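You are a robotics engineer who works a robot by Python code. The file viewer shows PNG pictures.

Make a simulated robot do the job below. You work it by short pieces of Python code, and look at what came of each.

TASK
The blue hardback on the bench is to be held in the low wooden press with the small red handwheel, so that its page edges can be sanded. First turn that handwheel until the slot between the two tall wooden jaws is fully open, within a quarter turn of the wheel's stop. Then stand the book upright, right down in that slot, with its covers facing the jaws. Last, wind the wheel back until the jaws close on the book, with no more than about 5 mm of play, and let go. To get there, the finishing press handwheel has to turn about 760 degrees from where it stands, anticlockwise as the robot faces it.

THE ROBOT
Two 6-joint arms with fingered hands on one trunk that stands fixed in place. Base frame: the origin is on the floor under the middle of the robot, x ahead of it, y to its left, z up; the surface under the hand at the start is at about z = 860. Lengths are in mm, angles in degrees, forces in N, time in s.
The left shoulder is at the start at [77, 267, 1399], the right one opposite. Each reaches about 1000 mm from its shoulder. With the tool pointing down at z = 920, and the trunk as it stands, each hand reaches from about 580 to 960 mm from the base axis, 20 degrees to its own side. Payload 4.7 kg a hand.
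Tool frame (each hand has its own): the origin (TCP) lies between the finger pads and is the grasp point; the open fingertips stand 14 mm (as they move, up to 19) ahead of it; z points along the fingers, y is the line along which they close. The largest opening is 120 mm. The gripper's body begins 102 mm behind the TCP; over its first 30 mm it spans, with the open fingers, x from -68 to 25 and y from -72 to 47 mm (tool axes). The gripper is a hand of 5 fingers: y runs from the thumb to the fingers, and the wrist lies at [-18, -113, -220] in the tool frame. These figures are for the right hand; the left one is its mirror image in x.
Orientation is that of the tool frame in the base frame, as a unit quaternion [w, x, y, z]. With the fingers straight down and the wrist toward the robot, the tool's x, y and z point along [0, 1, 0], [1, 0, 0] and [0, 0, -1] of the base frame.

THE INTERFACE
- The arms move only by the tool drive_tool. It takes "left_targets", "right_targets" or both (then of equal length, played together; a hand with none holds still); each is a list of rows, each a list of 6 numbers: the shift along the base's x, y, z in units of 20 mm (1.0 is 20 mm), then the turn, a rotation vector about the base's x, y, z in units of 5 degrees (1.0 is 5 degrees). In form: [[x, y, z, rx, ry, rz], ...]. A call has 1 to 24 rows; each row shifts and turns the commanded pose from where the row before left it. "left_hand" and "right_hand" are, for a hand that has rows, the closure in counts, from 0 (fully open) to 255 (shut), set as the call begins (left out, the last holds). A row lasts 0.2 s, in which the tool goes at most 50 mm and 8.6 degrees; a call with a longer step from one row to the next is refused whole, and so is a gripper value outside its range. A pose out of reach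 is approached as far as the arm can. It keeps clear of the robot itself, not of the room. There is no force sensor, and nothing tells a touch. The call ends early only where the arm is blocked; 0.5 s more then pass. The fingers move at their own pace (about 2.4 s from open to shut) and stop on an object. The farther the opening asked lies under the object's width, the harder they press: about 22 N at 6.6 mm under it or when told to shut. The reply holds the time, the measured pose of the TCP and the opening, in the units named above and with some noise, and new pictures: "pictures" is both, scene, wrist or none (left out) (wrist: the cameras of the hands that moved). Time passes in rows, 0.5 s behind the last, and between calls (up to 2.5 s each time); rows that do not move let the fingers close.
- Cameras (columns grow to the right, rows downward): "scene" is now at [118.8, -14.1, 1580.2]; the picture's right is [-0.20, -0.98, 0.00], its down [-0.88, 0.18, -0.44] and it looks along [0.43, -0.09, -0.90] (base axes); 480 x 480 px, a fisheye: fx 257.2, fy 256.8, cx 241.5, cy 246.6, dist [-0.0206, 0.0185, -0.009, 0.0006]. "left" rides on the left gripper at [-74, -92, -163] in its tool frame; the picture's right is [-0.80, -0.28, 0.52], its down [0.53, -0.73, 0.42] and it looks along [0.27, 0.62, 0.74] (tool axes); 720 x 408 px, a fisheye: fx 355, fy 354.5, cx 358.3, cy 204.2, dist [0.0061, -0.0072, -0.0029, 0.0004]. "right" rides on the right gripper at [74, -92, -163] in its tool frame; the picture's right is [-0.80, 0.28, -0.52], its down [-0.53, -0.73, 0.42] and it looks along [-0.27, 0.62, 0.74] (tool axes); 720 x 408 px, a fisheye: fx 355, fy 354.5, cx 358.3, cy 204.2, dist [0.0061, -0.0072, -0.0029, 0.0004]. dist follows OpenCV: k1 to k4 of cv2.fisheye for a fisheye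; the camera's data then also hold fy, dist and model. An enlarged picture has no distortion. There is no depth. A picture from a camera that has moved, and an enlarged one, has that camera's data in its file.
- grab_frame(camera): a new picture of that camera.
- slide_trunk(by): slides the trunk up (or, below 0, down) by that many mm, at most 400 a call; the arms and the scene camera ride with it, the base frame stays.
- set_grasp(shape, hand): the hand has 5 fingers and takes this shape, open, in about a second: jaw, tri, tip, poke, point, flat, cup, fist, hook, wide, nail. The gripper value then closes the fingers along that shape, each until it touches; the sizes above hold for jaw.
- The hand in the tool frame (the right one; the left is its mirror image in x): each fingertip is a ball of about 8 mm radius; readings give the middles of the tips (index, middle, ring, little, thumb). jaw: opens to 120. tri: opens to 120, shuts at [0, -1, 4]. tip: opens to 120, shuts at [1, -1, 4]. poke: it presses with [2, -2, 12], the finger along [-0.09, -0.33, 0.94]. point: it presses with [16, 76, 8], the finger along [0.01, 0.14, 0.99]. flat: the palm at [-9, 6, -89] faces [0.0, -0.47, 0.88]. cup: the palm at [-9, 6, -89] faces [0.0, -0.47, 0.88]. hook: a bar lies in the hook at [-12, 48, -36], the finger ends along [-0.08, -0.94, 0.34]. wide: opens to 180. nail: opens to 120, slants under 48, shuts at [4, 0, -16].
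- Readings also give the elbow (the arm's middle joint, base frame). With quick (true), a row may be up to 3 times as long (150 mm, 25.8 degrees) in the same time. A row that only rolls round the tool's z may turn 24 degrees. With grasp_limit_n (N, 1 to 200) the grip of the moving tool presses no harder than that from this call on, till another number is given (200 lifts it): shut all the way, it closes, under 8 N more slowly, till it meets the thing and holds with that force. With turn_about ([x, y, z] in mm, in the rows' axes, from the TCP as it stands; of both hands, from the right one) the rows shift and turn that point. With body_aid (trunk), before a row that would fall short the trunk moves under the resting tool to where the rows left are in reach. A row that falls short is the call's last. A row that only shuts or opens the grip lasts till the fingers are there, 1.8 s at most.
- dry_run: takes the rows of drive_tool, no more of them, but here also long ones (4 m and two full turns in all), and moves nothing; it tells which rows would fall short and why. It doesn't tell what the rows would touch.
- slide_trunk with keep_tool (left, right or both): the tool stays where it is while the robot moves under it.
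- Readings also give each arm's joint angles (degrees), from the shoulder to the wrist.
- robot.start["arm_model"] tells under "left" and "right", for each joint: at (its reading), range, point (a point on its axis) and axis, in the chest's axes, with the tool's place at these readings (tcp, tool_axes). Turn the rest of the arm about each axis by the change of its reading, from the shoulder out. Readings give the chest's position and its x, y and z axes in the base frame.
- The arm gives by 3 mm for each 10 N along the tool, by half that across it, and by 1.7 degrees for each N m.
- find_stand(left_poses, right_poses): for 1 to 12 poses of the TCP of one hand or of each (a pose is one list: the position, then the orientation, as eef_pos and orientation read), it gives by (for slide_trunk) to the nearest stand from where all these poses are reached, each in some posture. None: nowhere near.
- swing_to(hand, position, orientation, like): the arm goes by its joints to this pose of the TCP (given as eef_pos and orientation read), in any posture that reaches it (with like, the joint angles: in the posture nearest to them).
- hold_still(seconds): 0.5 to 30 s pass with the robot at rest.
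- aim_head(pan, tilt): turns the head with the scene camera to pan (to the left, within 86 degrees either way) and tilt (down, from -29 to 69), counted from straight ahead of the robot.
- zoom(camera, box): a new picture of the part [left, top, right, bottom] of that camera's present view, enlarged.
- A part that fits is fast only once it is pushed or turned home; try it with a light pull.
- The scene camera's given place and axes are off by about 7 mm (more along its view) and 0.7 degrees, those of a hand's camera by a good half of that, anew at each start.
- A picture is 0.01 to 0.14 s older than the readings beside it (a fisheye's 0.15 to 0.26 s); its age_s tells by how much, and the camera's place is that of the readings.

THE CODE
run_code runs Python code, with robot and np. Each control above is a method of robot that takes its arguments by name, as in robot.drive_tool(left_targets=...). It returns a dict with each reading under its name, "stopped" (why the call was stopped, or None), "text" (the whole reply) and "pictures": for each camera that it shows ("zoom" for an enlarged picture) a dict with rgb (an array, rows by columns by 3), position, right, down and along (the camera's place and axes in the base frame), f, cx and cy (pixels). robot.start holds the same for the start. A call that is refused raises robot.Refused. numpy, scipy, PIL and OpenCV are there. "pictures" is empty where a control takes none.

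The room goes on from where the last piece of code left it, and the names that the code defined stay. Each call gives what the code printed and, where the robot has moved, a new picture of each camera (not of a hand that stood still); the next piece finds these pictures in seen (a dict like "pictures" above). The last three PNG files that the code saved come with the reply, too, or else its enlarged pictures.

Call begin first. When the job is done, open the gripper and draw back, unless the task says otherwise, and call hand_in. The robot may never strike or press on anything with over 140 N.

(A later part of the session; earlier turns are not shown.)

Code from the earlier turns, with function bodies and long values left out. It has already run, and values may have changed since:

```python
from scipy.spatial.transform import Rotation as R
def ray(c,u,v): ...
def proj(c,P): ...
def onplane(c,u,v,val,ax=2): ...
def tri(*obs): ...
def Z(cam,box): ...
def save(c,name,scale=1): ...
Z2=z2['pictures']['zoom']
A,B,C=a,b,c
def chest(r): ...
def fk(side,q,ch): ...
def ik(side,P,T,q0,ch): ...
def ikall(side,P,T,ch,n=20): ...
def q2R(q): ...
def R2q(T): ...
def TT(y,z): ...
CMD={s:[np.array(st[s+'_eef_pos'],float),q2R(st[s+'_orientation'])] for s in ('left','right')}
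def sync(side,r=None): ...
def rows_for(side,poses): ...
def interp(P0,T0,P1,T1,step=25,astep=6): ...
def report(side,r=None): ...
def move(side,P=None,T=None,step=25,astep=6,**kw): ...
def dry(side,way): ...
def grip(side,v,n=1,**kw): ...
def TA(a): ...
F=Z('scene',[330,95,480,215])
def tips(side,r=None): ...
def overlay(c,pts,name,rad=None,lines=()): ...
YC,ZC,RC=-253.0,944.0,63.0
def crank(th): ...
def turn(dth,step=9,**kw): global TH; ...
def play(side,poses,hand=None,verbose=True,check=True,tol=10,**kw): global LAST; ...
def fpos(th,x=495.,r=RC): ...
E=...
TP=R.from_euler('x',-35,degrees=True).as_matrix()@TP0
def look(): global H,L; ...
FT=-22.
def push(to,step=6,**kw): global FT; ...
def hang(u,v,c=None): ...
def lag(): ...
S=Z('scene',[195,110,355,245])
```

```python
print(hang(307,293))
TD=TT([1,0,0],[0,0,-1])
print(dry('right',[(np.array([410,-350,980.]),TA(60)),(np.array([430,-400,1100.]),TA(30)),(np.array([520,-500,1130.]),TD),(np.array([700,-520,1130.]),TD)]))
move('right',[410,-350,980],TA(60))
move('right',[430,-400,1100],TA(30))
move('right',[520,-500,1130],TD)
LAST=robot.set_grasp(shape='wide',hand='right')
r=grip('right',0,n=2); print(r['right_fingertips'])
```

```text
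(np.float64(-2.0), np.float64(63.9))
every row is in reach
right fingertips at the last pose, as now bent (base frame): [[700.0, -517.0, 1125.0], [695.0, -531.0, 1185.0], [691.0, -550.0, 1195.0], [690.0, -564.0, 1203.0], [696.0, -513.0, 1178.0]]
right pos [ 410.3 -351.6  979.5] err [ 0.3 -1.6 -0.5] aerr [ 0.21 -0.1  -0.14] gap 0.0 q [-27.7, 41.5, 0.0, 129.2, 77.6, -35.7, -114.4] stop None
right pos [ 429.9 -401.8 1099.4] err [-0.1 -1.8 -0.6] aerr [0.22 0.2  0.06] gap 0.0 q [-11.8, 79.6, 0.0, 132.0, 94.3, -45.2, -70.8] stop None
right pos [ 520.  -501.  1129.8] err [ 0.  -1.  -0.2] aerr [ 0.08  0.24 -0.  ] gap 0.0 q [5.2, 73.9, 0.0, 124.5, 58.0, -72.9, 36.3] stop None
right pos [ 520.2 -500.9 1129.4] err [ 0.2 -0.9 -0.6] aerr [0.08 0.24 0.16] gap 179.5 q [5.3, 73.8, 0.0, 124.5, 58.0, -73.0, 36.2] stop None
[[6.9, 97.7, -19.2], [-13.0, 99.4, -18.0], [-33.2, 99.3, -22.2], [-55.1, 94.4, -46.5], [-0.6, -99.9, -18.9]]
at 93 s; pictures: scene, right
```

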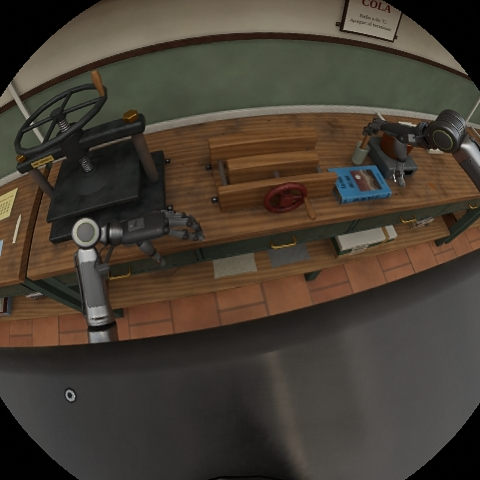

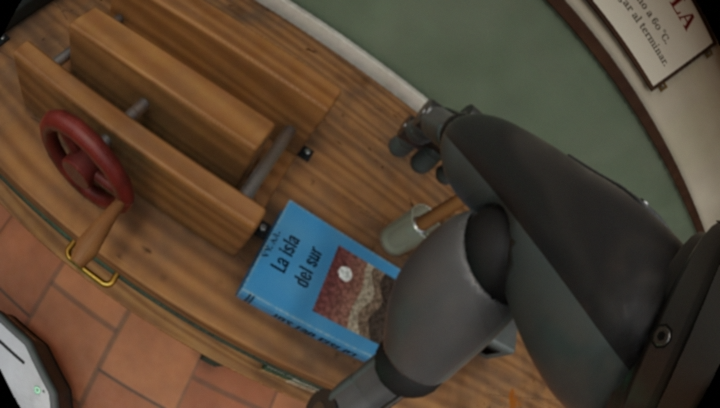

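```python
W1=Z('right',[215,150,475,400])
move('right',[600,-700,1180],TD)
W2f=robot.grab_frame(camera='right')['pictures']['right']
u,v=proj(W2f,[660,-590,890]); print(u,v)
W2=Z('right',[int(u-140),int(v-140),int(u+140),int(v+140)])
move('right',[820,-470,1200],TD)
W3f=robot.grab_frame(camera='right')['pictures']['right']
u,v=proj(W3f,[740,-330,940]); print(u,v)
W3=Z('right',[0,80,320,400])
```

```text
right pos [ 600.6 -699.1 1180.8] err [0.6 0.9 0.8] aerr [0.08 0.24 0.16] gap 179.5 q [16.7, 78.1, 0.0, 84.2, 77.8, -67.7, -1.0] stop None
185.38949267987365 253.05492537135885
right pos [ 819.9 -469.8 1198.3] err [-0.1  0.2 -1.7] aerr [-0.08  0.41  0.16] gap 179.5 q [53.0, 39.9, 0.0, 71.0, 35.5, -89.1, 2.7] stop None
107.93434231156391 328.3137769861406
at 99 s; pictures: scene, right, 147_zoom.png, 151_zoom.png, 155_zoom.png
```

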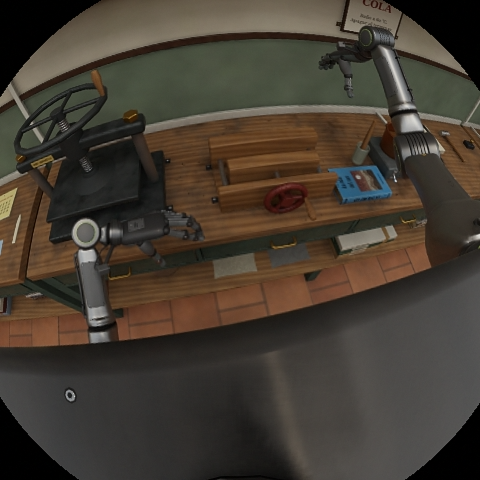

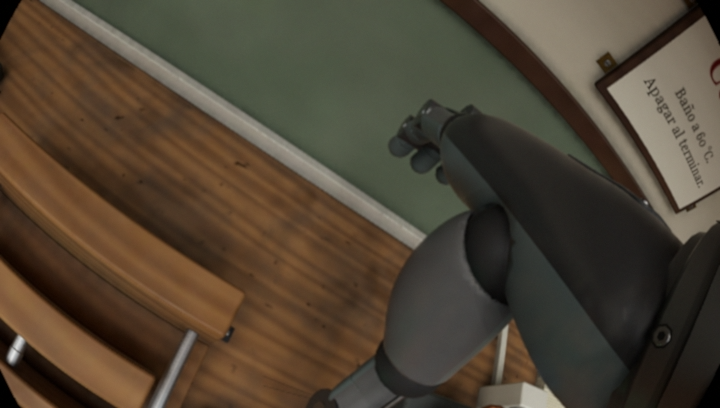

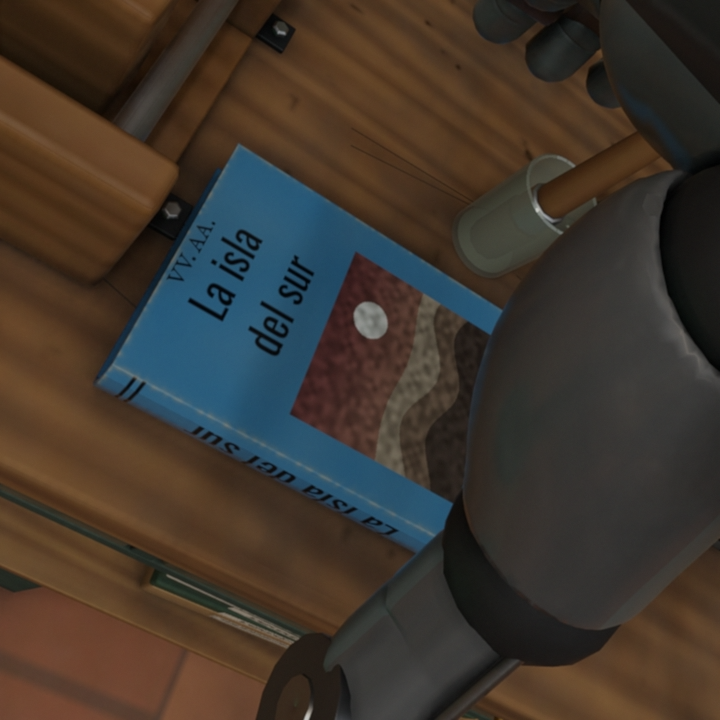

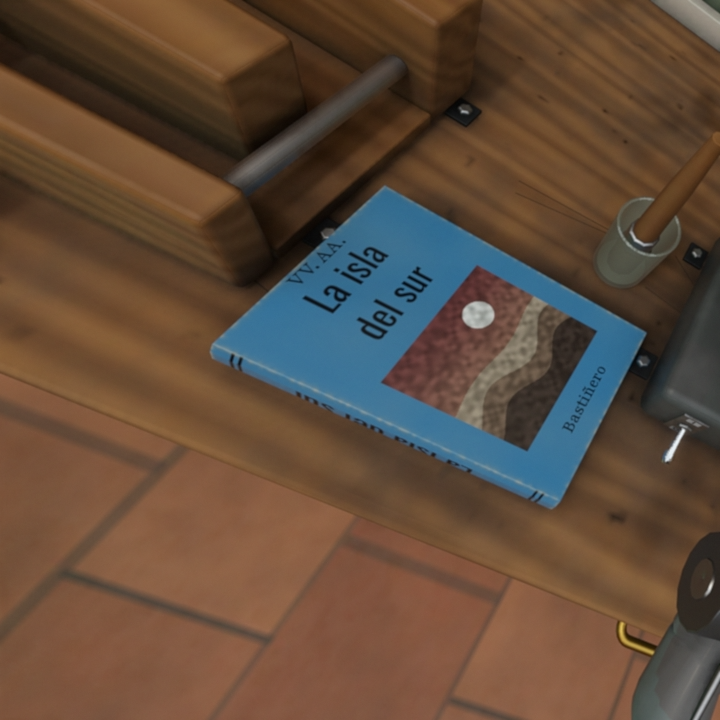

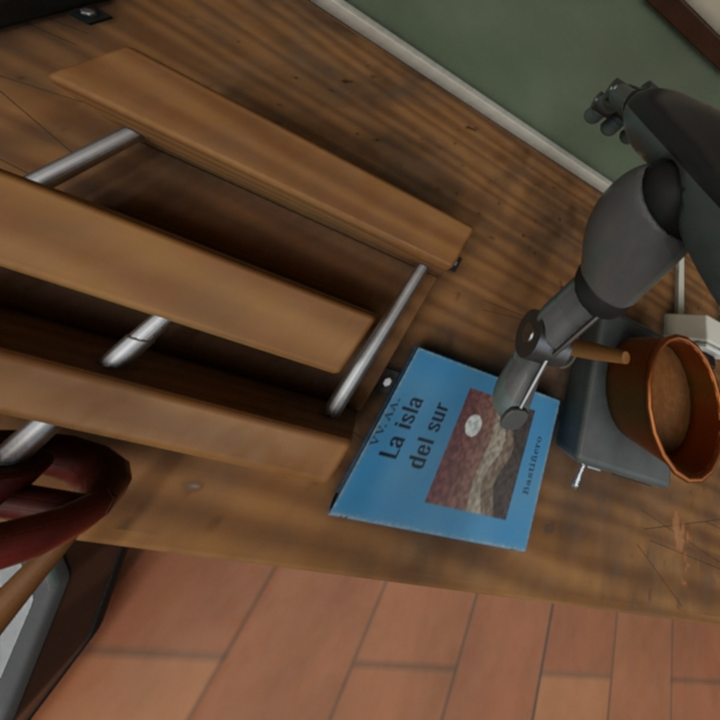

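```python
print('book far-left',tri((W1,239,145),(W2,386,186),(W3,418,348),(C,311,66)))
print('book near-left(top cover hinge)',tri((W1,110,364),(W2,216,344),(W3,332,512),(C,131,345)))
print('book far-right',tri((W2,647,331),(W3,559,401),(E,254,188)))
print('book near-right',tri((W2,559,503),(W3,526,550),(E,327,303)))
print('pic corner',tri((W1,356,253),(W2,478,265),(W3,471,389),(C,470,210)))
print('pic corner2',tri((W1,290,412),(W2,381,381),(W3,426,502),(C,374,412)))
print('pic corner3',tri((W2,528,450),(W3,506,519),(E,277,293)))
print('bolt front',tri((W1,172,210),(W2,328,233),(W3,387,382),(C,221,151)))
print('bolt rear',tri((W1,281,29),(W2,465,109)))
print('rear jaw top right front',tri((W3,452,266),(S,345,141),(W2,440,22)))
print('rear jaw top right back',tri((W3,472,231),(S,334,115)))
print('rear jaw top left front',tri((W3,52,77),(S,50,183)))
print('mov jaw top right back',tri((W3,374,316),(S,335,186),(W2,287,40)))
print('mov jaw top right front',tri((W3,340,372),(S,346,209),(W2,226,80)))
print('rod at rear jaw R',tri((W3,421,268),(W2,396,68)))
print('rod at rear jaw L',tri((W3,131,135),(S,77,222)))
print('base top at rear jaw R',tri((W3,436,277),(W2,431,116)))
print('brush tip',tri((W3,626,358),(F,94,244)))
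print('cup top',tri((W2,648,226),(E,201,105)), 'cup bottom',onplane(W2,620,262,862))
print('switch',tri((W2,668,459),(W3,576,484),(E,351,251)))
```

```text
book far-left (array([ 705.71, -475.4 ,  887.67]), [1.5, 1.5, 3.5, 1.6])
book near-left(top cover hinge) (array([ 561.88, -473.91,  885.12]), [0.6, 1.8, 1.7, 1.2])
Traceback (most recent call last):
  File "code28", line 4, in <module>
    print('book far-right',tri((W2,647,331),(W3,559,401),(E,254,188)))
                           ~~~^^^^^^^^^^^^^^^^^^^^^^^^^^^^^^^^^^^^^^^
  File "code2", line 29, in tri
    A=np.zeros((3,3)); b=np.zeros(3); rs=[ray(*o) for o in obs]
                                          ~~~^^^^
  File "code2", line 7, in ray
    x=(u-c['cx'])/c['f']; y=(v-c['cy'])/c.get('fy',c['f'])
         ~^^^^^^
TypeError: list indices must be integers or slices, not str
at 99 s; pictures: none, as the robot has not moved
```

```python
print('book far-right',tri((W2,647,331),(W3,559,401),(Z2,162,278)))
print('book near-right',tri((W2,559,503),(W3,526,550),(Z2,199,337)))
print('pic corner',tri((W1,356,253),(W2,478,265),(W3,471,389),(C,470,210)))
print('pic corner2',tri((W1,290,412),(W2,381,381),(W3,426,502),(C,374,412)))
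print('pic corner3',tri((W2,528,450),(W3,506,519)))
print('bolt front',tri((W1,172,210),(W2,328,233),(W3,387,382),(C,221,151)))
print('bolt rear',tri((W1,281,29),(W2,465,109)))
print('rear jaw top right front',tri((W3,452,266),(S,345,141),(W2,440,22)))
print('rear jaw top right back',tri((W3,472,231),(S,334,115)))
print('rear jaw top left front',tri((W3,52,77),(S,50,183)))
print('mov jaw top right back',tri((W3,374,316),(S,335,186),(W2,287,40)))
print('mov jaw top right front',tri((W3,340,372),(S,346,209),(W2,226,80)))
print('rod at rear jaw R',tri((W3,421,268),(W2,396,68)))
print('rod at rear jaw L',tri((W3,131,135),(S,77,222)))
print('base top at rear jaw R',tri((W3,436,277),(W2,431,116)))
print('brush tip',tri((W3,626,358),(F,94,244)))
print('cup top',tri((W2,648,226),(Z2,135,236)), 'cup bottom',onplane(W2,620,262,862))
print('switch',tri((W2,668,459),(W3,576,484),(Z2,213,309)))
for p in [(0,368),(300,495),(640,630)]: print('edge',onplane(W2,*p,858))
for p in [(80,541),(400,580),(700,620)]: print('edge',onplane(W3,*p,858))
```

```text
book far-right (array([ 703.99, -711.12,  891.96]), [2.5, 2.3, 0.8])
book near-right (array([ 559.55, -710.33,  891.38]), [1.8, 0.8, 1.7])
pic corner (array([ 683.62, -566.3 ,  890.68]), [1.5, 1.7, 2.2, 1.6])
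pic corner2 (array([ 580.8 , -564.29,  890.79]), [1.0, 1.3, 1.6, 1.1])
pic corner3 (array([ 580.18, -672.58,  890.17]), [1.6, 1.6])
bolt front (array([ 661.46, -463.48,  862.03]), [1.5, 1.1, 2.8, 1.5])
bolt rear (array([ 823.04, -466.28,  862.02]), [1.0, 1.0])
rear jaw top right front (array([ 798.48, -447.61,  981.33]), [2.4, 0.9, 2.5])
rear jaw top right back (array([ 845.47, -446.86,  985.74]), [0.3, 0.3])
rear jaw top left front (array([800.08, -50.04, 980.66]), [1.9, 1.9])
mov jaw top right back (array([ 720.87, -402.44,  981.58]), [3.1, 2.3, 1.5])
mov jaw top right front (array([ 675.77, -403.31,  983.58]), [2.2, 2.2, 2.7])
rod at rear jaw R (array([ 791.36, -419.95,  907.47]), [2.1, 2.1])
rod at rear jaw L (array([792.88, -78.86, 915.99]), [1.7, 1.7])
base top at rear jaw R (array([ 794.29, -449.81,  865.16]), [2.5, 2.5])
brush tip (array([ 768.13, -653.74, 1084.48]), [2.7, 2.7])
cup top (array([ 771.48, -662.74,  938.86]), [0.5, 0.5]) cup bottom [ 767.47 -664.02  862.  ]
switch (array([ 620.73, -778.35,  881.35]), [2.0, 1.3, 1.9])
edge [ 513.92 -397.08  858.  ]
edge [ 509.42 -565.03  858.  ]
edge [ 507.54 -818.63  858.  ]
edge [ 516.41 -301.9   858.  ]
edge [ 514.46 -579.13  858.  ]
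edge [  507.86 -1081.99   858.  ]
at 99 s; pictures: none, as the robot has not moved
```

```python
move('right',[632,-517,1150],TD)
for v in (20,35,48,60):
    r=grip('right',v,verbose=False); print(v,r['right_finger_gap'],r['right_fingertips'])
r=grip('right',10,verbose=False); print(r['right_finger_gap'],r['right_fingertips'])
def Rx(a): return R.from_euler('x',a,degrees=True).as_matrix()
def Ry(a): return R.from_euler('y',a,degrees=True).as_matrix()
def Rz(a): return R.from_euler('z',a,degrees=True).as_matrix()
way=[([632,-517,870],TD)]
for a in (15,30,45,60,75,90):
    way.append(([632,-517,860+194*np.sin(np.radians(a))+10*np.cos(np.radians(a))],Rx(a)@TD))
TU=Rx(90)@TD
way+=[([632,-517,1130],TU),([632,-517,1210],TU),([650,-450,1210],Rz(-30)@TU),([700,-350,1210],Rz(-60)@TU),([760,-250,1210],Rz(-90)@TU),([760,-250,1140],Rz(-90)@TU),([760,-250,1062],Rz(-90)@TU)]
for dz in (0,-100,-200):
    ch=chest(LAST); ch=(ch[0]+[0,0,dz],ch[1]); q=LAST['right_joint angles']; print('dz',dz)
    for p,t in way:
        q,e=ik('right',np.array(p,float),t,q,ch); print('  ',np.array(p,float),q.round(0),round(e,1),'elbow',fk('right',q,ch)[2][3].round(0))
```

```text
right pos [ 633.  -515.6 1148.9] err [ 1.   1.4 -1.1] aerr [0.08 0.08 0.16] gap 179.5 q [24.0, 59.1, 0.0, 106.3, 53.7, -85.6, 20.5] stop None
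20 166.8 [[6.6, 91.1, -11.2], [-12.9, 91.4, -12.0], [-31.7, 91.3, -16.5], [-53.0, 86.0, -37.7], [-0.3, -90.7, -12.3]]
35 154.9 [[7.6, 83.8, -7.3], [-12.5, 86.6, -7.8], [-31.6, 87.1, -12.1], [-51.0, 81.6, -33.7], [-0.4, -85.8, -6.8]]
48 145.6 [[6.8, 80.9, -3.4], [-13.1, 82.0, -2.6], [-31.2, 82.8, -8.2], [-50.8, 79.1, -30.8], [0.4, -80.9, -5.1]]
60 137.1 [[7.1, 77.0, -1.2], [-13.0, 76.6, -0.5], [-31.6, 78.2, -5.0], [-50.0, 73.4, -27.0], [0.0, -77.3, -3.2]]
172.4 [[6.6, 93.6, -15.8], [-13.0, 94.7, -14.6], [-33.2, 95.0, -20.2], [-54.0, 90.8, -42.2], [-0.4, -96.0, -16.0]]
dz 0
   [ 632. -517.  870.] [ 12.  37.   0.  85.  36. -61.   1.] 0.0 elbow [ 192. -519. 1072.]
   [ 632.   -517.    919.87] [ 13.  44.   0.  83.  59. -60.   1.] 0.0 elbow [ 193. -562. 1110.]
   [ 632.   -517.    965.66] [ 14.  50.   0.  77.  80. -60.  -3.] 0.0 elbow [ 196. -587. 1140.]
   [ 632.   -517.   1004.25] [ 16.  52.   0.  70.  99. -63.  -7.] 0.0 elbow [ 203. -597. 1156.]
   [ 632.   -517.   1033.01] [ 18.  52.   0.  60. 115. -68. -11.] 0.0 elbow [ 216. -595. 1160.]
   [ 632.   -517.   1049.98] [ 21.  50.   0.  49. 127. -75. -14.] 0.0 elbow [ 236. -582. 1155.]
   [ 632. -517. 1054.] [ 25.  46.   0.  35. 136. -84. -16.] 0.0 elbow [ 268. -559. 1149.]
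   [ 632. -517. 1130.] [ 20.  51.   0.  53. 140. -76.  -5.] 0.0 elbow [ 230. -591. 1163.]
   [ 632. -517. 1210.] [ 19.  57.   0.  64. 143. -70.   3.] 0.0 elbow [ 213. -619. 1195.]
   [ 650. -450. 1210.] [  2.  56.   0. 102. 110. -15.  38.] 0.0 elbow [ 118. -619. 1158.]
   [ 700. -350. 1210.] [ 10.  23.   0. 120.  -8. -44. 119.] 0.0 elbow [ 184. -430. 1018.]
   [ 760. -250. 1210.] [ 24. -12.   0. 104. -68. -53. 132.] 0.0 elbow [ 259. -164. 1025.]
   [ 760. -250. 1140.] [ 19. -12.   0.  97. -76. -47. 145.] 0.0 elbow [ 232. -167. 1013.]
   [ 760. -250. 1062.] [ 17. -11.   0.  86. -88. -44. 162.] 0.0 elbow [ 217. -175. 1005.]
dz -100
   [ 632. -517.  870.] [ 14.  44.   0.  96.  40. -71.   9.] 0.0 elbow [ 201. -560. 1012.]
   [ 632.   -517.    919.87] [ 15.  53.   0.  92.  62. -67.  11.] 0.0 elbow [ 199. -600. 1059.]
   [ 632.   -517.    965.66] [ 16.  58.   0.  86.  83. -64.   8.] 0.0 elbow [ 196. -623. 1091.]
   [ 632.   -517.   1004.25] [ 17.  60.   0.  79. 102. -64.   4.] 0.0 elbow [ 198. -631. 1106.]
   [ 632.   -517.   1033.01] [ 18.  60.   0.  71. 117. -66.   1.] 0.0 elbow [ 204. -628. 1106.]
   [ 632.   -517.   1049.98] [ 18.  57.   0.  64. 130. -69.  -2.] 0.0 elbow [ 212. -618. 1093.]
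   [ 632. -517. 1054.] [ 19.  53.   0.  57. 141. -74.  -3.] 0.0 elbow [ 223. -600. 1071.]
   [ 632. -517. 1130.] [ 19.  59.   0.  66. 144. -68.   5.] 0.0 elbow [ 211. -625. 1104.]
   [ 632. -517. 1210.] [ 20.  65.   0.  71. 146. -65.  12.] 0.0 elbow [ 207. -646. 1146.]
   [ 650. -450. 1210.] [  5.  67.   0. 109.  88. -12.  72.] 0.0 elbow [ 128. -661. 1138.]
   [ 700. -350. 1210.] [ 19.  31.   0. 128.  -2. -60. 121.] 0.0 elbow [ 246. -474.  964.]
   [ 760. -250. 1210.] [ 33. -10.   0. 111. -61. -63. 118.] 0.0 elbow [ 315. -168.  956.]
   [ 760. -250. 1140.] [ 26. -12.   0. 106. -66. -56. 127.] 0.0 elbow [ 274. -164.  933.]
   [ 760. -250. 1062.] [ 21. -12.   0.  99. -74. -49. 140.] 0.0 elbow [ 240. -166.  916.]
dz -200
   [ 632. -517.  870.] [ 19.  52.   0. 103.  47. -80.  16.] 0.0 elbow [ 222. -597.  967.]
   [ 632.   -517.    919.87] [ 20.  61.   0.  97.  68. -73.  18.] 0.0 elbow [ 212. -632. 1019.]
   [ 632.   -517.    965.66] [ 20.  66.   0.  91.  88. -68.  16.] 0.0 elbow [ 205. -649. 1052.]
   [ 632.   -517.   1004.25] [ 20.  68.   0.  83. 105. -66.  13.] 0.0 elbow [ 203. -655. 1065.]
   [ 632.   -517.   1033.01] [ 20.  67.   0.  77. 120. -66.  10.] 0.0 elbow [ 204. -653. 1061.]
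   [ 632.   -517.   1049.98] [ 20.  65.   0.  72. 133. -66.   8.] 0.0 elbow [ 206. -646. 1044.]
   [ 632. -517. 1054.] [ 19.  61.   0.  68. 145. -67.   7.] 0.0 elbow [ 209. -632. 1017.]
   [ 632. -517. 1130.] [ 21.  67.   0.  72. 147. -64.  14.] 0.0 elbow [ 207. -651. 1057.]
   [ 632. -517. 1210.] [ 25.  72.   0.  74. 148. -63.  21.] 0.0 elbow [ 213. -663. 1102.]
   [ 650. -450. 1210.] [  9.  80.   0. 111.  78. -12.  96.] 0.0 elbow [ 137. -686. 1131.]
   [ 700. -350. 1210.] [ 31.  39.   0. 131.   5. -74. 124.] 0.0 elbow [ 313. -514.  938.]
   [ 760. -250. 1210.] [ 44.  -6.   0. 114. -55. -76. 110.] 0.0 elbow [ 383. -181.  908.]
   [ 760. -250. 1140.] [ 36.  -9.   0. 112. -59. -67. 115.] 0.0 elbow [ 335. -171.  869.]
   [ 760. -250. 1062.] [ 28. -11.   0. 108. -64. -58. 124.] 0.0 elbow [ 286. -165.  839.]
at 108 s; pictures: scene, right
```

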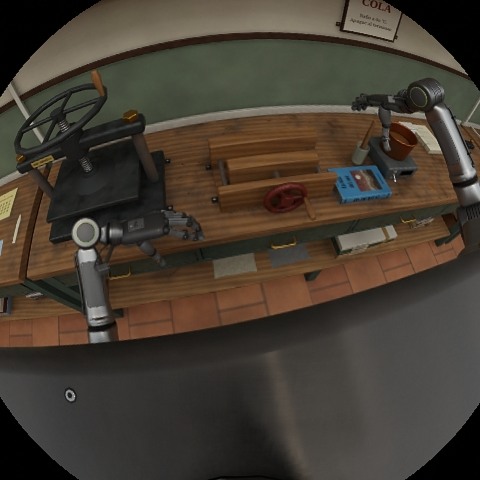

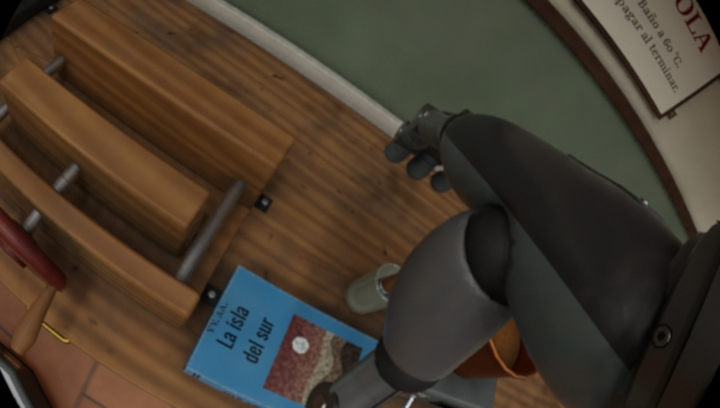

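```python
move('right',[632,-517,930],TD,step=20)
c=robot.grab_frame(camera='left')['pictures']['left']
u,v=proj(c,[632,-500,900])
L=Z('left',[int(u-60),int(v-60),int(u+60),int(v+60)])
G=Z('right',[180,80,500,400])
H=Z('scene',[315,130,415,230])
```

```text
right pos [ 632.3 -515.7  929.9] err [ 0.3  1.3 -0.1] aerr [0.   0.16 0.16] gap 172.6 q [12.9, 41.4, 0.0, 92.8, 38.5, -67.6, 6.0] stop None
at 111 s; pictures: scene, right, 168_zoom.png, 169_zoom.png, 170_zoom.png
```

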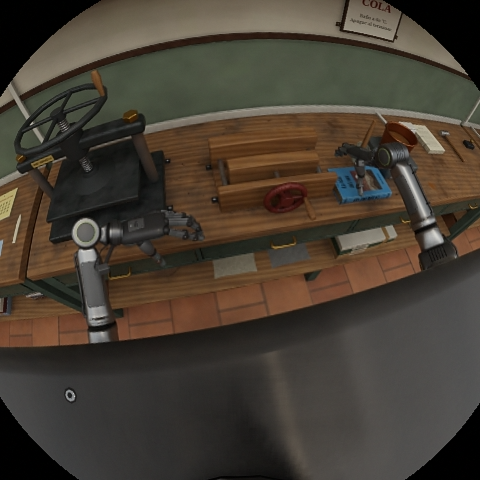

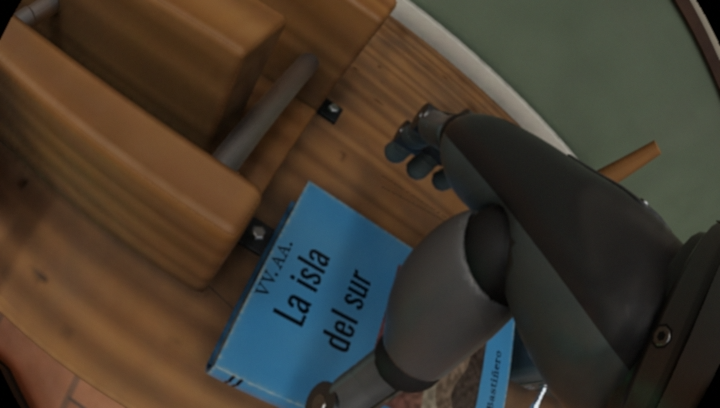

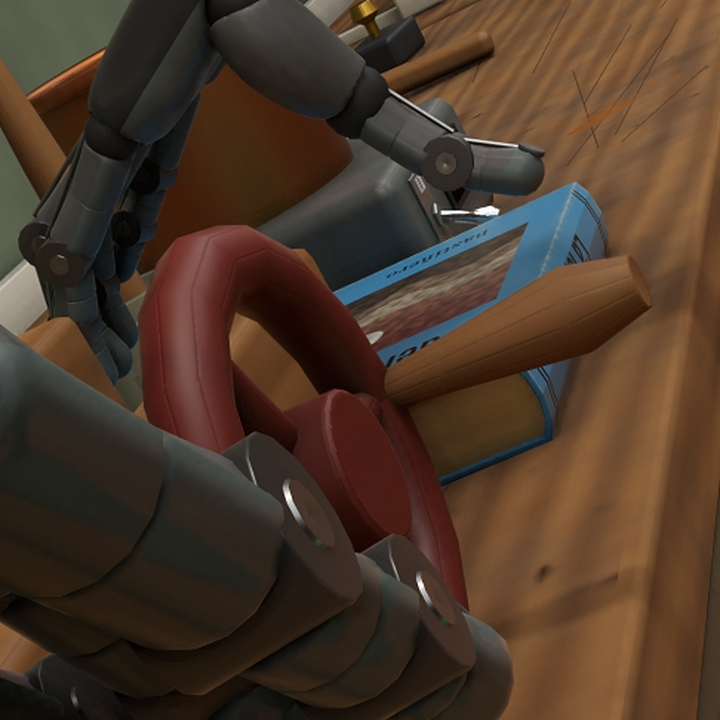

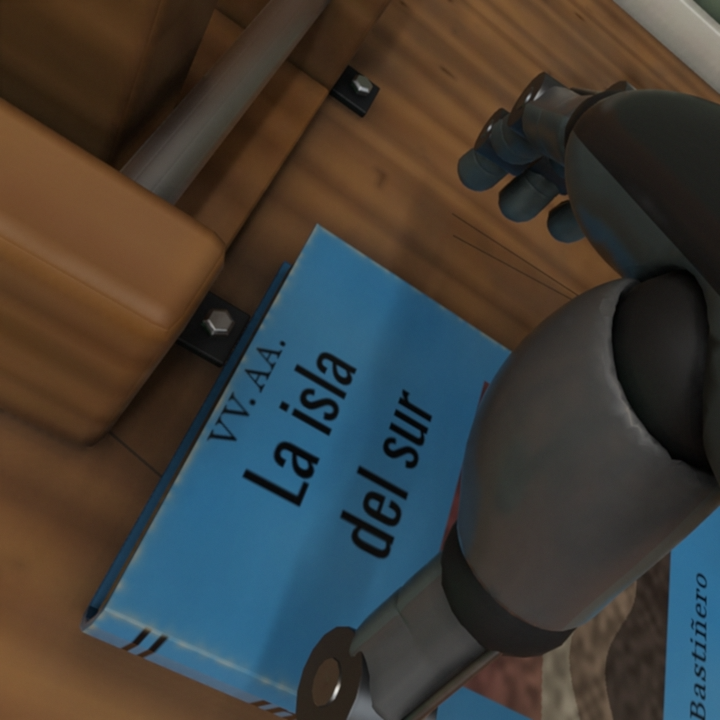

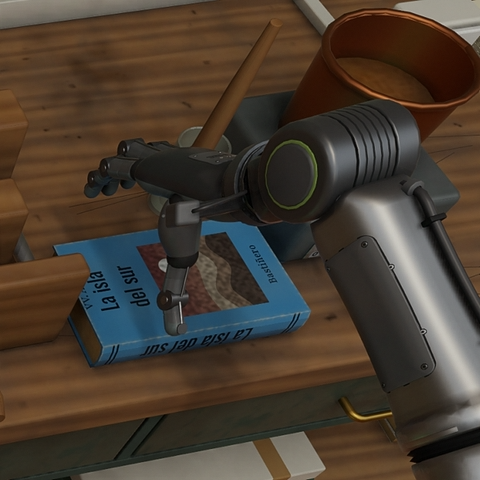

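```python
tp=tips('right'); print(tp)
print('thumb IP',onplane(L,447,160,-508,1),'thumb tip',onplane(L,518,172,-516,1),'thumb MCP',onplane(L,360,100,-516,1))
print('index DIP',onplane(L,60,266,-503,1),'index tip',onplane(L,112,362,-509,1))
print('book corner top',onplane(L,527,371,-475,1),'bottom',onplane(L,551,438,-475,1))
print('book far-left',tri((W1,239,145),(W2,386,186),(G,317,225),(C,311,66)), tri((G,317,225),(H,54,245)))
print('bottom far-left',tri((W1,217,171),(G,287,263)))
print('bolt',tri((W1,172,210),(W2,328,233),(G,218,320),(C,221,151)))
print('hinge',tri((W1,110,364),(W2,216,344),(G,105,606),(C,131,345)))
print('base corner top',tri((G,330,91),(W2,431,116),(W1,253,38)))
```

```text
[array([ 725.93, -508.84,  945.44]), array([ 727.08, -528.43,  944.23]), array([ 727.45, -548.63,  949.83]), array([ 721.56, -568.25,  970.45]), array([ 536.35, -516.37,  946.17])]
thumb IP [ 567.99 -508.    964.63] thumb tip [ 547.69 -516.    948.13] thumb MCP [ 589.61 -516.    996.51]
index DIP [ 724.65 -503.    992.29] index tip [ 730.2  -509.    949.56]
book corner top [ 568.28 -475.    888.1 ] bottom [ 571.97 -475.    860.42]
book far-left (array([ 707.87, -475.55,  884.82]), [1.8, 0.8, 2.4, 1.6]) (array([ 701.31, -471.65,  894.63]), [1.1, 1.1])
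bottom far-left (array([ 693.59, -473.38,  870.01]), [1.7, 1.7])
bolt (array([ 662.69, -463.24,  859.47]), [1.8, 0.9, 3.0, 1.9])
hinge (array([ 562.22, -473.43,  882.28]), [0.6, 1.8, 3.1, 1.8])
base corner top (array([ 794.6 , -451.99,  869.33]), [2.2, 1.1, 1.3])
at 111 s; pictures: none, as the robot has not moved
```

```python
print('heater corner',onplane(W2,645,410,860),'bracket',onplane(W2,640,365,860))
TH0=TT([0,0,1],[1,0,0])
def about(c,Rm,p): c=np.array(c,float); return c+Rm@(np.array(p,float)-c)
way=[([632,-555,876],TD),([567,-565,876],TD)]
for a in (30,60,90): way.append((about([567,-603,876],Rz(a),[567,-565,876]),Rz(a)@TD))
way+=[([520,-603,1000],Rz(90)@TD),([480,-603,1020],TD),([400,-603,960],Ry(-45)@TD),([370,-603,876],TH0),([475,-603,876],TH0)]
for a in (30,60,90): way.append((about([675,-603,860],Ry(a),[475,-603,876]),Ry(a)@TH0))
way+=[([690,-603,1220],TD),([690,-420,1220],TD),([760,-250,1220],TD),([760,-250,1070],TD)]
for dz in (0,-100,-200):
    ch=chest(LAST); ch=(ch[0]+[0,0,dz],ch[1]); q=LAST['right_joint angles']; print('dz',dz)
    for p,t in way:
        q,e=ik('right',np.array(p,float),t,q,ch); print('  ',np.array(p,float),q.round(0),round(e,1),'elbow',fk('right',q,ch)[2][3].round(0))
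    print(' left',ik('left',*CMD['left'],LAST['left_joint angles'],ch))
```

```text
heater corner [ 653.51 -749.87  860.  ] bracket [ 687.33 -727.74  860.  ]
dz 0
   [ 632. -555.  876.] [ 13.  41.   0.  81.  41. -58.  -2.] 0.0 elbow [ 193. -541. 1090.]
   [ 567. -565.  876.] [  3.  45.   0.  91.  44. -57.   2.] 0.0 elbow [ 126. -569. 1098.]
   [ 548.   -570.09  876.  ] [  5.  49.   0.  81.  72. -60. -42.] 0.0 elbow [ 136. -590. 1122.]
   [ 534.09 -584.    876.  ] [ 12.  50.   0.  67.  85. -78. -79.] 0.0 elbow [ 184. -589. 1137.]
   [ 529. -603.  876.] [  24.   48.    0.   48.   78.  -98. -112.] 0.0 elbow [ 260. -570. 1156.]
   [ 520. -603. 1000.] [  21.   57.    0.   67.   91. -104.  -96.] 0.0 elbow [ 226. -616. 1200.]
   [ 480. -603. 1020.] [-13.  75.   0. 110.  59. -49.  22.] 0.0 elbow [  48. -681. 1285.]
   [ 400. -603.  960.] [-37.  55.   0. 104.  55.  19.  -3.] 0.0 elbow [-119. -601. 1199.]
   [ 370. -603.  876.] [-11.  30.   0.  39.  19.  95.  24.] 0.0 elbow [  21. -478. 1028.]
   [ 475. -603.  876.] [ 3. 29.  0. 25. 16. 95. 26.] 0.0 elbow [ 129. -474. 1027.]
   [ 509.79 -603.    973.86] [-20.  45.   0.  91.  34.  26.  12.] 0.0 elbow [ -36. -569. 1111.]
   [ 588.86 -603.   1041.21] [ -8.  63.   0. 104.  39. -23.  25.] 0.0 elbow [  55. -648. 1200.]
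   [ 691. -603. 1060.] [ 26.  53.   0.  80.  52. -72.  -0.] 0.0 elbow [ 263. -594. 1192.]
   [ 690. -603. 1220.] [ 37.  62.   0.  84.  59. -85.   5.] 0.0 elbow [ 291. -621. 1279.]
   [ 690. -420. 1220.] [  42.   44.    0.  104.   42. -104.   21.] 0.0 elbow [ 362. -531. 1211.]
   [ 760. -250. 1220.] [  53.   19.    0.   96.   16. -110.   16.] 0.0 elbow [ 449. -345. 1190.]
   [ 760. -250. 1070.] [ 40.  13.   0.  92.   9. -94.  11.] 0.0 elbow [ 384. -327. 1103.]
 left (array([  7.13,   5.52,   0.  , 112.33,  70.43, -96.63, -49.08]), np.float64(4.958611208972838e-13))
dz -100
   [ 632. -555.  876.] [ 14.  48.   0.  92.  45. -68.   6.] 0.0 elbow [ 197. -581. 1033.]
   [ 567. -565.  876.] [  4.  55.   0. 101.  49. -64.  12.] 0.0 elbow [ 130. -616. 1055.]
   [ 548.   -570.09  876.  ] [  5.  59.   0.  92.  77. -63. -30.] 0.0 elbow [ 132. -632. 1081.]
   [ 534.09 -584.    876.  ] [ 12.  58.   0.  78.  91. -80. -68.] 0.0 elbow [ 172. -627. 1086.]
   [ 529. -603.  876.] [  23.   55.    0.   63.   87. -103. -100.] 0.0 elbow [ 239. -605. 1089.]
   [ 520. -603. 1000.] [  24.   64.    0.   73.   99. -107.  -87.] 0.0 elbow [ 227. -641. 1151.]
   [ 480. -603. 1020.] [-22. 101.   0. 114.  70. -32.  35.] 0.0 elbow [  75. -689. 1373.]
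   [ 400. -603.  960.] [-47.  74.   0. 117. -89. -30. 154.] 0.0 elbow [ -93. -662. 1235.]
   [ 370. -603.  876.] [ -31.   35.    0.   93. -141.  -59.  172.] 88.7 elbow [-125. -496.  990.]
   [ 475. -603.  876.] [ -20.   33.    0.   88. -141.  -52.  172.] 83.8 elbow [ -44. -497.  954.]
   [ 509.79 -603.    973.86] [ -25.   58.    0.  105. -110.  -24.  166.] 0.0 elbow [ -47. -626. 1093.]
   [ 588.86 -603.   1041.21] [-11.  80.   0. 100. -91.  13. 172.] 52.6 elbow [  60. -689. 1219.]
   [ 691. -603. 1060.] [  36.   58.    0.   74. -120.   81.  172.] 37.5 elbow [ 301. -605. 1155.]
   [ 690. -603. 1220.] [  54.   62.    0.   69. -121.   96.  172.] 40.7 elbow [ 349. -600. 1251.]
   [ 690. -420. 1220.] [  63.   43.    0.   76. -140.  112.  172.] 118.6 elbow [ 447. -487. 1229.]
   [ 760. -250. 1220.] [  68.   21.    0.   80. -164.  114.  172.] 123.8 elbow [ 499. -331. 1199.]
   [ 760. -250. 1070.] [  51.   17.    0.   87. -164.  101.  172.] 116.0 elbow [ 439. -339. 1073.]
 left (array([ 14.31,   9.36,   0.  , 122.95,  75.76, -99.05, -31.14]), np.float64(4.844590757404098e-11))
dz -200
   [ 632. -555.  876.] [ 18.  57.   0.  99.  52. -76.  13.] 0.0 elbow [ 212. -616.  990.]
   [ 567. -565.  876.] [  7.  66.   0. 108.  57. -69.  19.] 0.0 elbow [ 141. -656. 1030.]
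   [ 548.   -570.09  876.  ] [  7.  70.   0.  98.  84. -64. -22.] 0.0 elbow [ 135. -667. 1056.]
   [ 534.09 -584.    876.  ] [ 13.  67.   0.  85.  99. -82. -60.] 0.0 elbow [ 171. -657. 1048.]
   [ 529. -603.  876.] [  25.   62.    0.   70.   96. -107.  -90.] 0.0 elbow [ 236. -631. 1037.]
   [ 520. -603. 1000.] [  30.   70.    0.   75.  106. -112.  -80.] 0.0 elbow [ 238. -654. 1105.]
   [ 480. -603. 1020.] [-13. 110.   0. 111.  89. -40.  26.] 35.5 elbow [ 102. -672. 1337.]
   [ 400. -603.  960.] [-66. 104.   0. 124. -76. -64. 160.] 26.0 elbow [  44. -683. 1300.]
   [ 370. -603.  876.] [ -36.   46.    0.  104. -131.  -59.  172.] 49.8 elbow [-139. -556.  954.]
   [ 475. -603.  876.] [ -23.   43.    0.   98. -131.  -50.  172.] 46.6 elbow [ -59. -554.  905.]
   [ 509.79 -603.    973.86] [-33.  78.   0. 116. -81. -36. 152.] 0.0 elbow [ -26. -681. 1130.]
   [ 588.86 -603.   1041.21] [-25. 110.   0. 113. -10. -17. 118.] 2.0 elbow [ 100. -673. 1332.]
   [ 691. -603. 1060.] [-46. 147.   0.  85.  26.  19. 116.] 44.9 elbow [ 274. -531. 1460.]
   [ 690. -603. 1220.] [-33. 147.   0.  75.  -3.  35. 147.] 38.2 elbow [ 234. -518. 1501.]
   [ 690. -420. 1220.] [-17. 147.   0. 103. -22.  17. 172.] 100.5 elbow [ 174. -507. 1537.]
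   [ 760. -250. 1220.] [-13. 147.   0. 115.  32.   5. 122.] 234.5 elbow [ 158. -505. 1543.]
   [ 760. -250. 1070.] [-26. 147.   0. 120. 126.  12.  23.] 246.9 elbow [ 209. -513. 1518.]
 left (array([ 25.01,  15.29,   0.  , 129.9 ,  82.78, -98.14, -12.86]), np.float64(2.3772532607406337e-12))
at 111 s; pictures: none, as the robot has not moved
```

```python
ch0=chest(LAST)
def pivot_way(head,y0,tail=679.,xg=478.,step=4):
    out=[]
    for a in np.arange(0,90.1,step):
        p=about([tail,y0,860],Ry(a),[xg,y0,876]); t=Ry(a)@TH0
        out.append((about([560,y0,860],Rz(head),p),Rz(head)@t))
    return out
for dz in (0,-50,-100):
  for head in (-10,-5,0,5,10,15):
    ch=(ch0[0]+[0,0,dz],ch0[1]); q=[3,29,0,45,16,85,26]; Q=[];Er=[]
    for p,t in pivot_way(head,-603,step=3):
        q,e=ik('right',p,t,q,ch); Q.append(q);Er.append(e)
    Q=np.array(Q); print(dz,head,'first',Q[0].round(0),'last',Q[-1].round(0),'min|q6|',np.abs(Q[:,5]).min().round(1),'max dq5',np.abs(np.diff(Q[:,4])).max().round(0),'e',round(max(Er),1))
```

```text
0 -10 first [-3. 25.  0. 42. 23. 84. 13.] last [-65. 147.   0.  90. 102.  21.  47.] min|q6| 16.4 max dq5 31.0 e 141.0
0 -5 first [-0. 27.  0. 35. 20. 88. 19.] last [-65. 147.   0.  90.  98.  23.  46.] min|q6| 10.1 max dq5 37.0 e 140.2
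0 0 first [ 4. 29.  0. 24. 16. 95. 26.] last [-65. 147.   0.  91.  95.  25.  46.] min|q6| 5.0 max dq5 45.0 e 138.4
0 5 first [ 10.  30.   0.  10.  13. 104.  32.] last [  65.   48.    0.    2. -124.   67.  129.] min|q6| 67.2 max dq5 8.0 e 181.1
0 10 first [ 10.  32.   0.  10.  10. 104.  35.] last [  65.   47.    0.    2. -122.   69.  124.] min|q6| 69.4 max dq5 7.0 e 169.0
0 15 first [ 10.  34.   0.  10.   7. 105.  39.] last [  65.   47.    0.    2. -120.   72.  119.] min|q6| 71.8 max dq5 7.0 e 157.2
-50 -10 first [-10.  28.   0.  60.  27.  72.   8.] last [-61. 147.   0.  89.  92.  16.  57.] min|q6| 16.5 max dq5 22.0 e 88.7
-50 -5 first [-8. 30.  0. 56. 23. 75. 15.] last [-60. 147.   0.  89.  88.  19.  57.] min|q6| 14.9 max dq5 31.0 e 94.8
-50 0 first [-7. 32.  0. 51. 20. 79. 21.] last [-60. 147.   0.  90.  85.  21.  56.] min|q6| 10.1 max dq5 43.0 e 102.6
-50 5 first [-4. 33.  0. 44. 17. 84. 28.] last [-60. 147.   0.  90.  82.  23.  55.] min|q6| 3.5 max dq5 65.0 e 101.3
-50 10 first [ 0. 35.  0. 35. 13. 91. 34.] last [  30.   55.    0.   81. -121.   77.  172.] min|q6| 4.6 max dq5 60.0 e 14.6
-50 15 first [  8.  36.   0.  19.   9. 102.  40.] last [  30.   55.    0.   82. -118.   78.  168.] min|q6| 11.5 max dq5 22.0 e 0.0
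-100 -10 first [-14.  31.   0.  74.  31.  64.   4.] last [-56. 147.   0.  88.  73.  13.  76.] min|q6| 12.7 max dq5 20.0 e 69.6
-100 -5 first [-13.  33.   0.  70.  28.  67.  11.] last [-56. 147.   0.  88.  71.  15.  74.] min|q6| 15.3 max dq5 28.0 e 71.7
-100 0 first [-12.  35.   0.  66.  25.  70.  18.] last [-56. 147.   0.  88.  69.  18.  72.] min|q6| 13.8 max dq5 39.0 e 73.6
-100 5 first [-10.  37.   0.  61.  21.  74.  25.] last [-55. 147.   0.  89.  68.  20.  70.] min|q6| 7.9 max dq5 48.0 e 75.3
-100 10 first [-8. 38.  0. 55. 18. 79. 31.] last [ 33.  58.   0.  83.  61. -81.  -6.] min|q6| 0.6 max dq5 59.0 e 0.0
-100 15 first [-4. 39.  0. 47. 14. 85. 38.] last [  34.   58.    0.   83. -116.   82.  170.] min|q6| 7.6 max dq5 36.0 e 4.6
at 111 s; pictures: none, as the robot has not moved
```

```python
grip('right',18,verbose=False)
move('right',[631,-556,930],TD,step=15)
move('right',[631,-556,877],TD,step=10)
r=grip('right',90,grasp_limit_n=12); print(r['right_fingertips'], tips('right'))
c=robot.grab_frame(camera='left')['pictures']['left']
u,v=proj(c,[600,-520,900])
L=Z('left',[int(u-60),int(v-60),int(u+60),int(v+60)])
G=Z('right',[180,80,500,400])
H=Z('scene',[315,130,415,230])
```

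```text
right pos [ 630.  -554.6  929.6] err [-1.   1.4 -0.4] aerr [0.   0.16 0.16] gap 167.2 q [12.7, 45.1, 0.0, 88.5, 43.5, -64.1, 2.8] stop None
right pos [ 629.9 -555.3  877.7] err [-1.1  0.7  0.7] aerr [0.   0.16 0.16] gap 167.2 q [12.1, 41.1, 0.0, 82.4, 41.6, -58.9, -1.8] stop None
right pos [ 631.2 -554.   879.3] err [0.2 2.  2.3] aerr [0.   0.49 0.16] gap 154.4 q [12.4, 41.1, 0.0, 82.4, 41.7, -59.4, -1.8] stop None
[[8.0, 81.1, -3.9], [-12.8, 80.1, -3.2], [-32.5, 78.6, -4.7], [-50.9, 72.0, -25.0], [-0.3, -92.4, -11.6]] [array([ 712.31, -545.77,  882.51]), array([ 711.36, -566.57,  881.82]), array([ 709.93, -586.28,  883.33]), array([ 703.55, -604.7 ,  903.69]), array([ 538.9 , -554.56,  891.68])]
at 116 s; pictures: scene, right, 179_zoom.png, 180_zoom.png, 181_zoom.png
```

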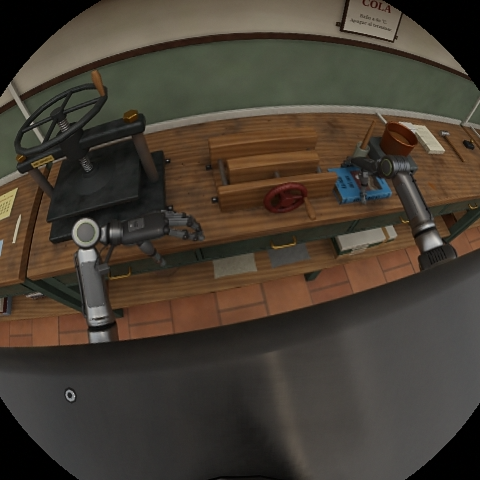

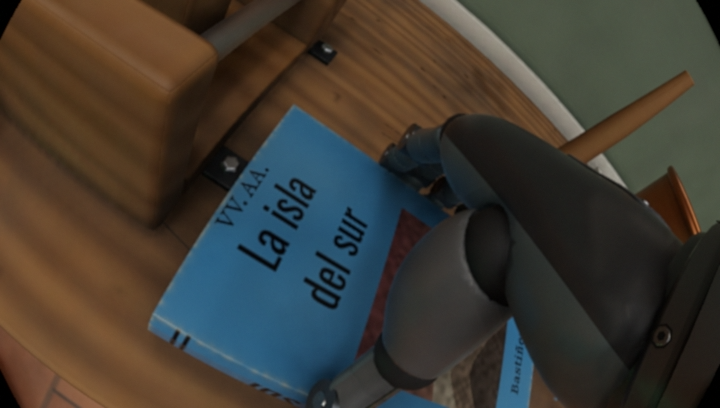

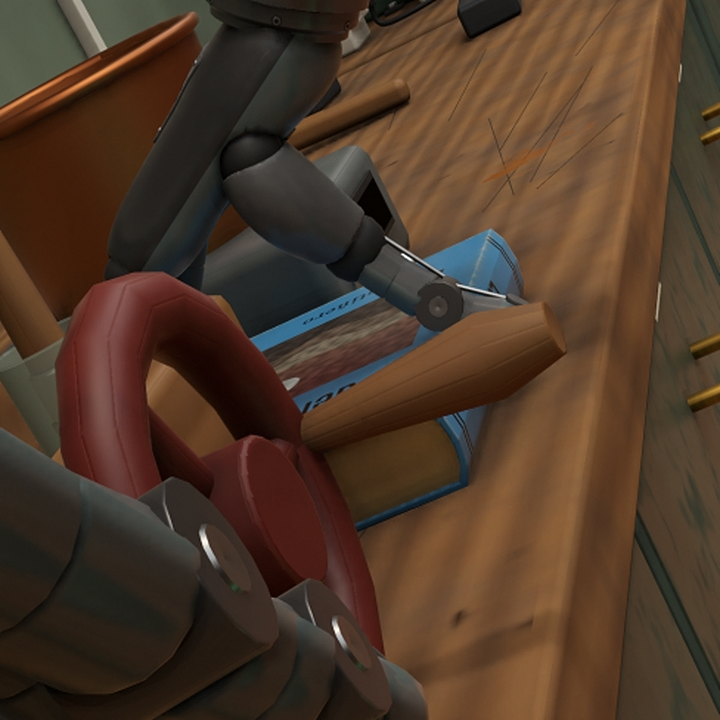

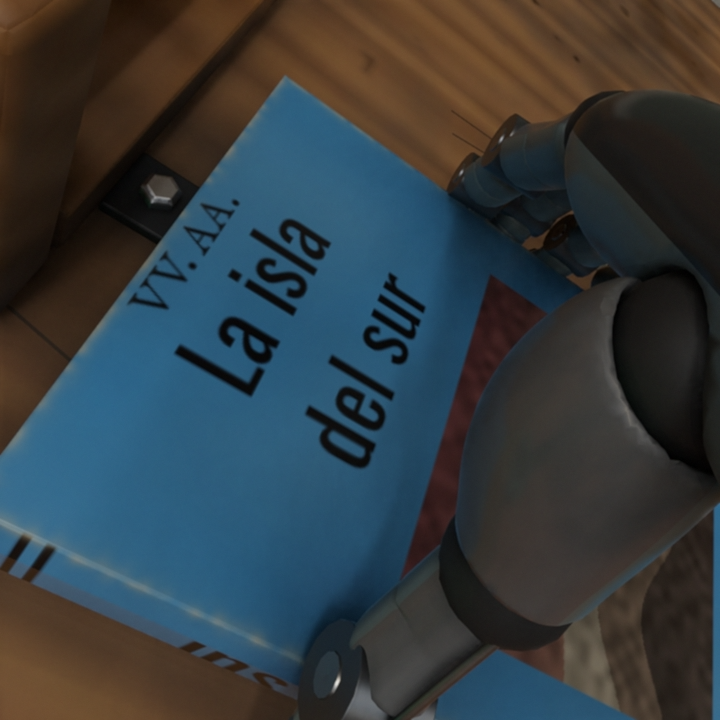

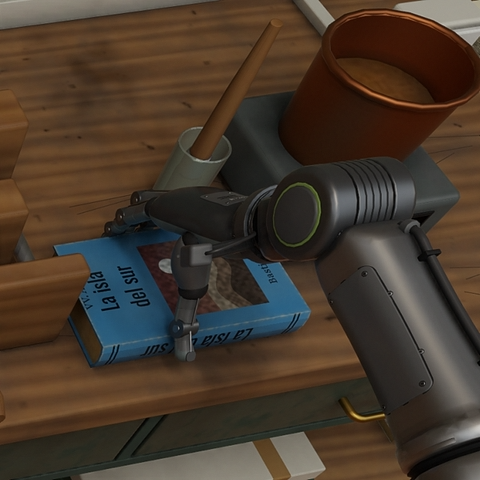

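```python
move('right',[569,-566,877],TD,step=8)
H1=Z('scene',[315,140,415,240])
BC=np.array([569,-603,877.])
def swivel(a0,a1,step=4):
    n=int(np.ceil(abs(a1-a0)/step))
    return play('right',[(about(BC,Rz(a),[569,-566,877]),Rz(a)@TD) for a in np.linspace(a0,a1,n+1)[1:]])
r=swivel(0,25); print(r['right_fingertips'])
H=Z('scene',[315,140,415,240])
```

```text
right pos [ 571.6 -563.7  879.6] err [2.6 2.3 2.6] aerr [ 0.   -0.32  0.4 ] gap 146.4 q [3.3, 45.2, 0.0, 91.3, 44.0, -56.7, 1.9] stop None
right pos [ 553.5 -568.4  878. ] err [0.14 1.07 1.  ] aerr [ 0.39 -0.25 -1.59] gap 147.5 q [3.9, 49.0, 0.0, 84.6, 67.6, -57.3, -32.0] stop None
[[7.4, 78.7, -3.6], [-11.5, 76.7, -1.0], [-31.1, 77.2, -4.6], [-52.4, 70.7, -24.7], [3.7, -87.0, -7.7]]
at 120 s; pictures: scene, right, 185_zoom.png, 188_zoom.png
```

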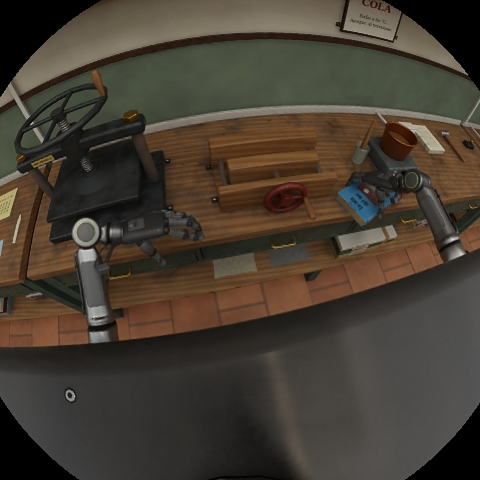

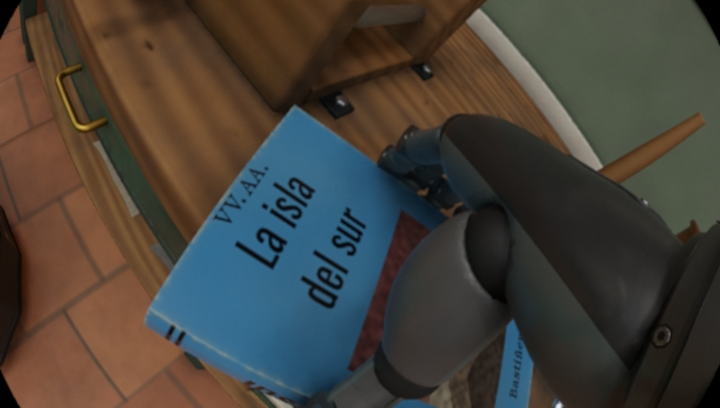

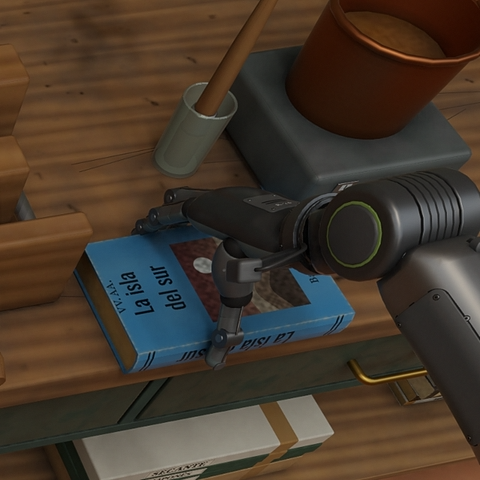

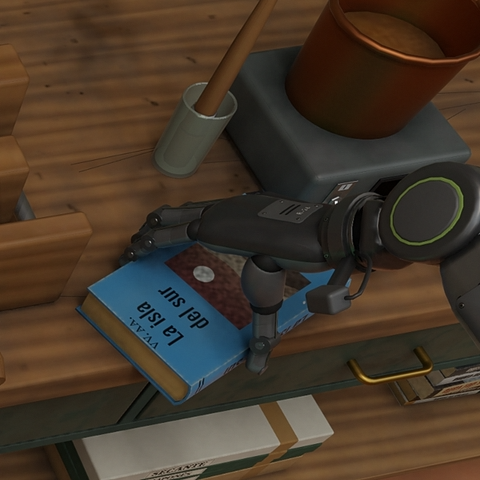

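```python
print(onplane(H,88,287,890),onplane(H,189,386,890))
r=swivel(25,62); print(r['right_fingertips'])
H1=Z('scene',[315,140,415,240])
r=swivel(62,101); print(r['right_fingertips'])
H=Z('scene',[315,140,415,240])
```

```text
[ 590.54 -466.61  890.  ] [ 456.06 -517.64  890.  ]
right pos [ 535.5 -583.8  879.9] err [-0.83  1.83  2.9 ] aerr [ 0.14  0.08 -1.43] gap 147.9 q [12.4, 50.1, 0.0, 67.2, 85.5, -78.1, -79.3] stop None
[[7.4, 78.7, -3.6], [-11.5, 76.7, -1.0], [-31.1, 77.2, -4.6], [-52.4, 70.7, -24.7], [3.7, -87.0, -7.7]]
right pos [ 532.6 -609.3  878.6] err [-0.08  0.76  1.6 ] aerr [ 0.14 -0.22 -1.36] gap 148.2 q [28.1, 47.0, 0.0, 42.7, 73.5, -103.7, -123.1] stop None
[[7.4, 78.7, -3.6], [-11.7, 78.1, -1.6], [-30.8, 77.4, -4.4], [-52.4, 70.7, -24.7], [3.7, -87.0, -7.7]]
at 125 s; pictures: scene, right, 192_zoom.png, 195_zoom.png
```

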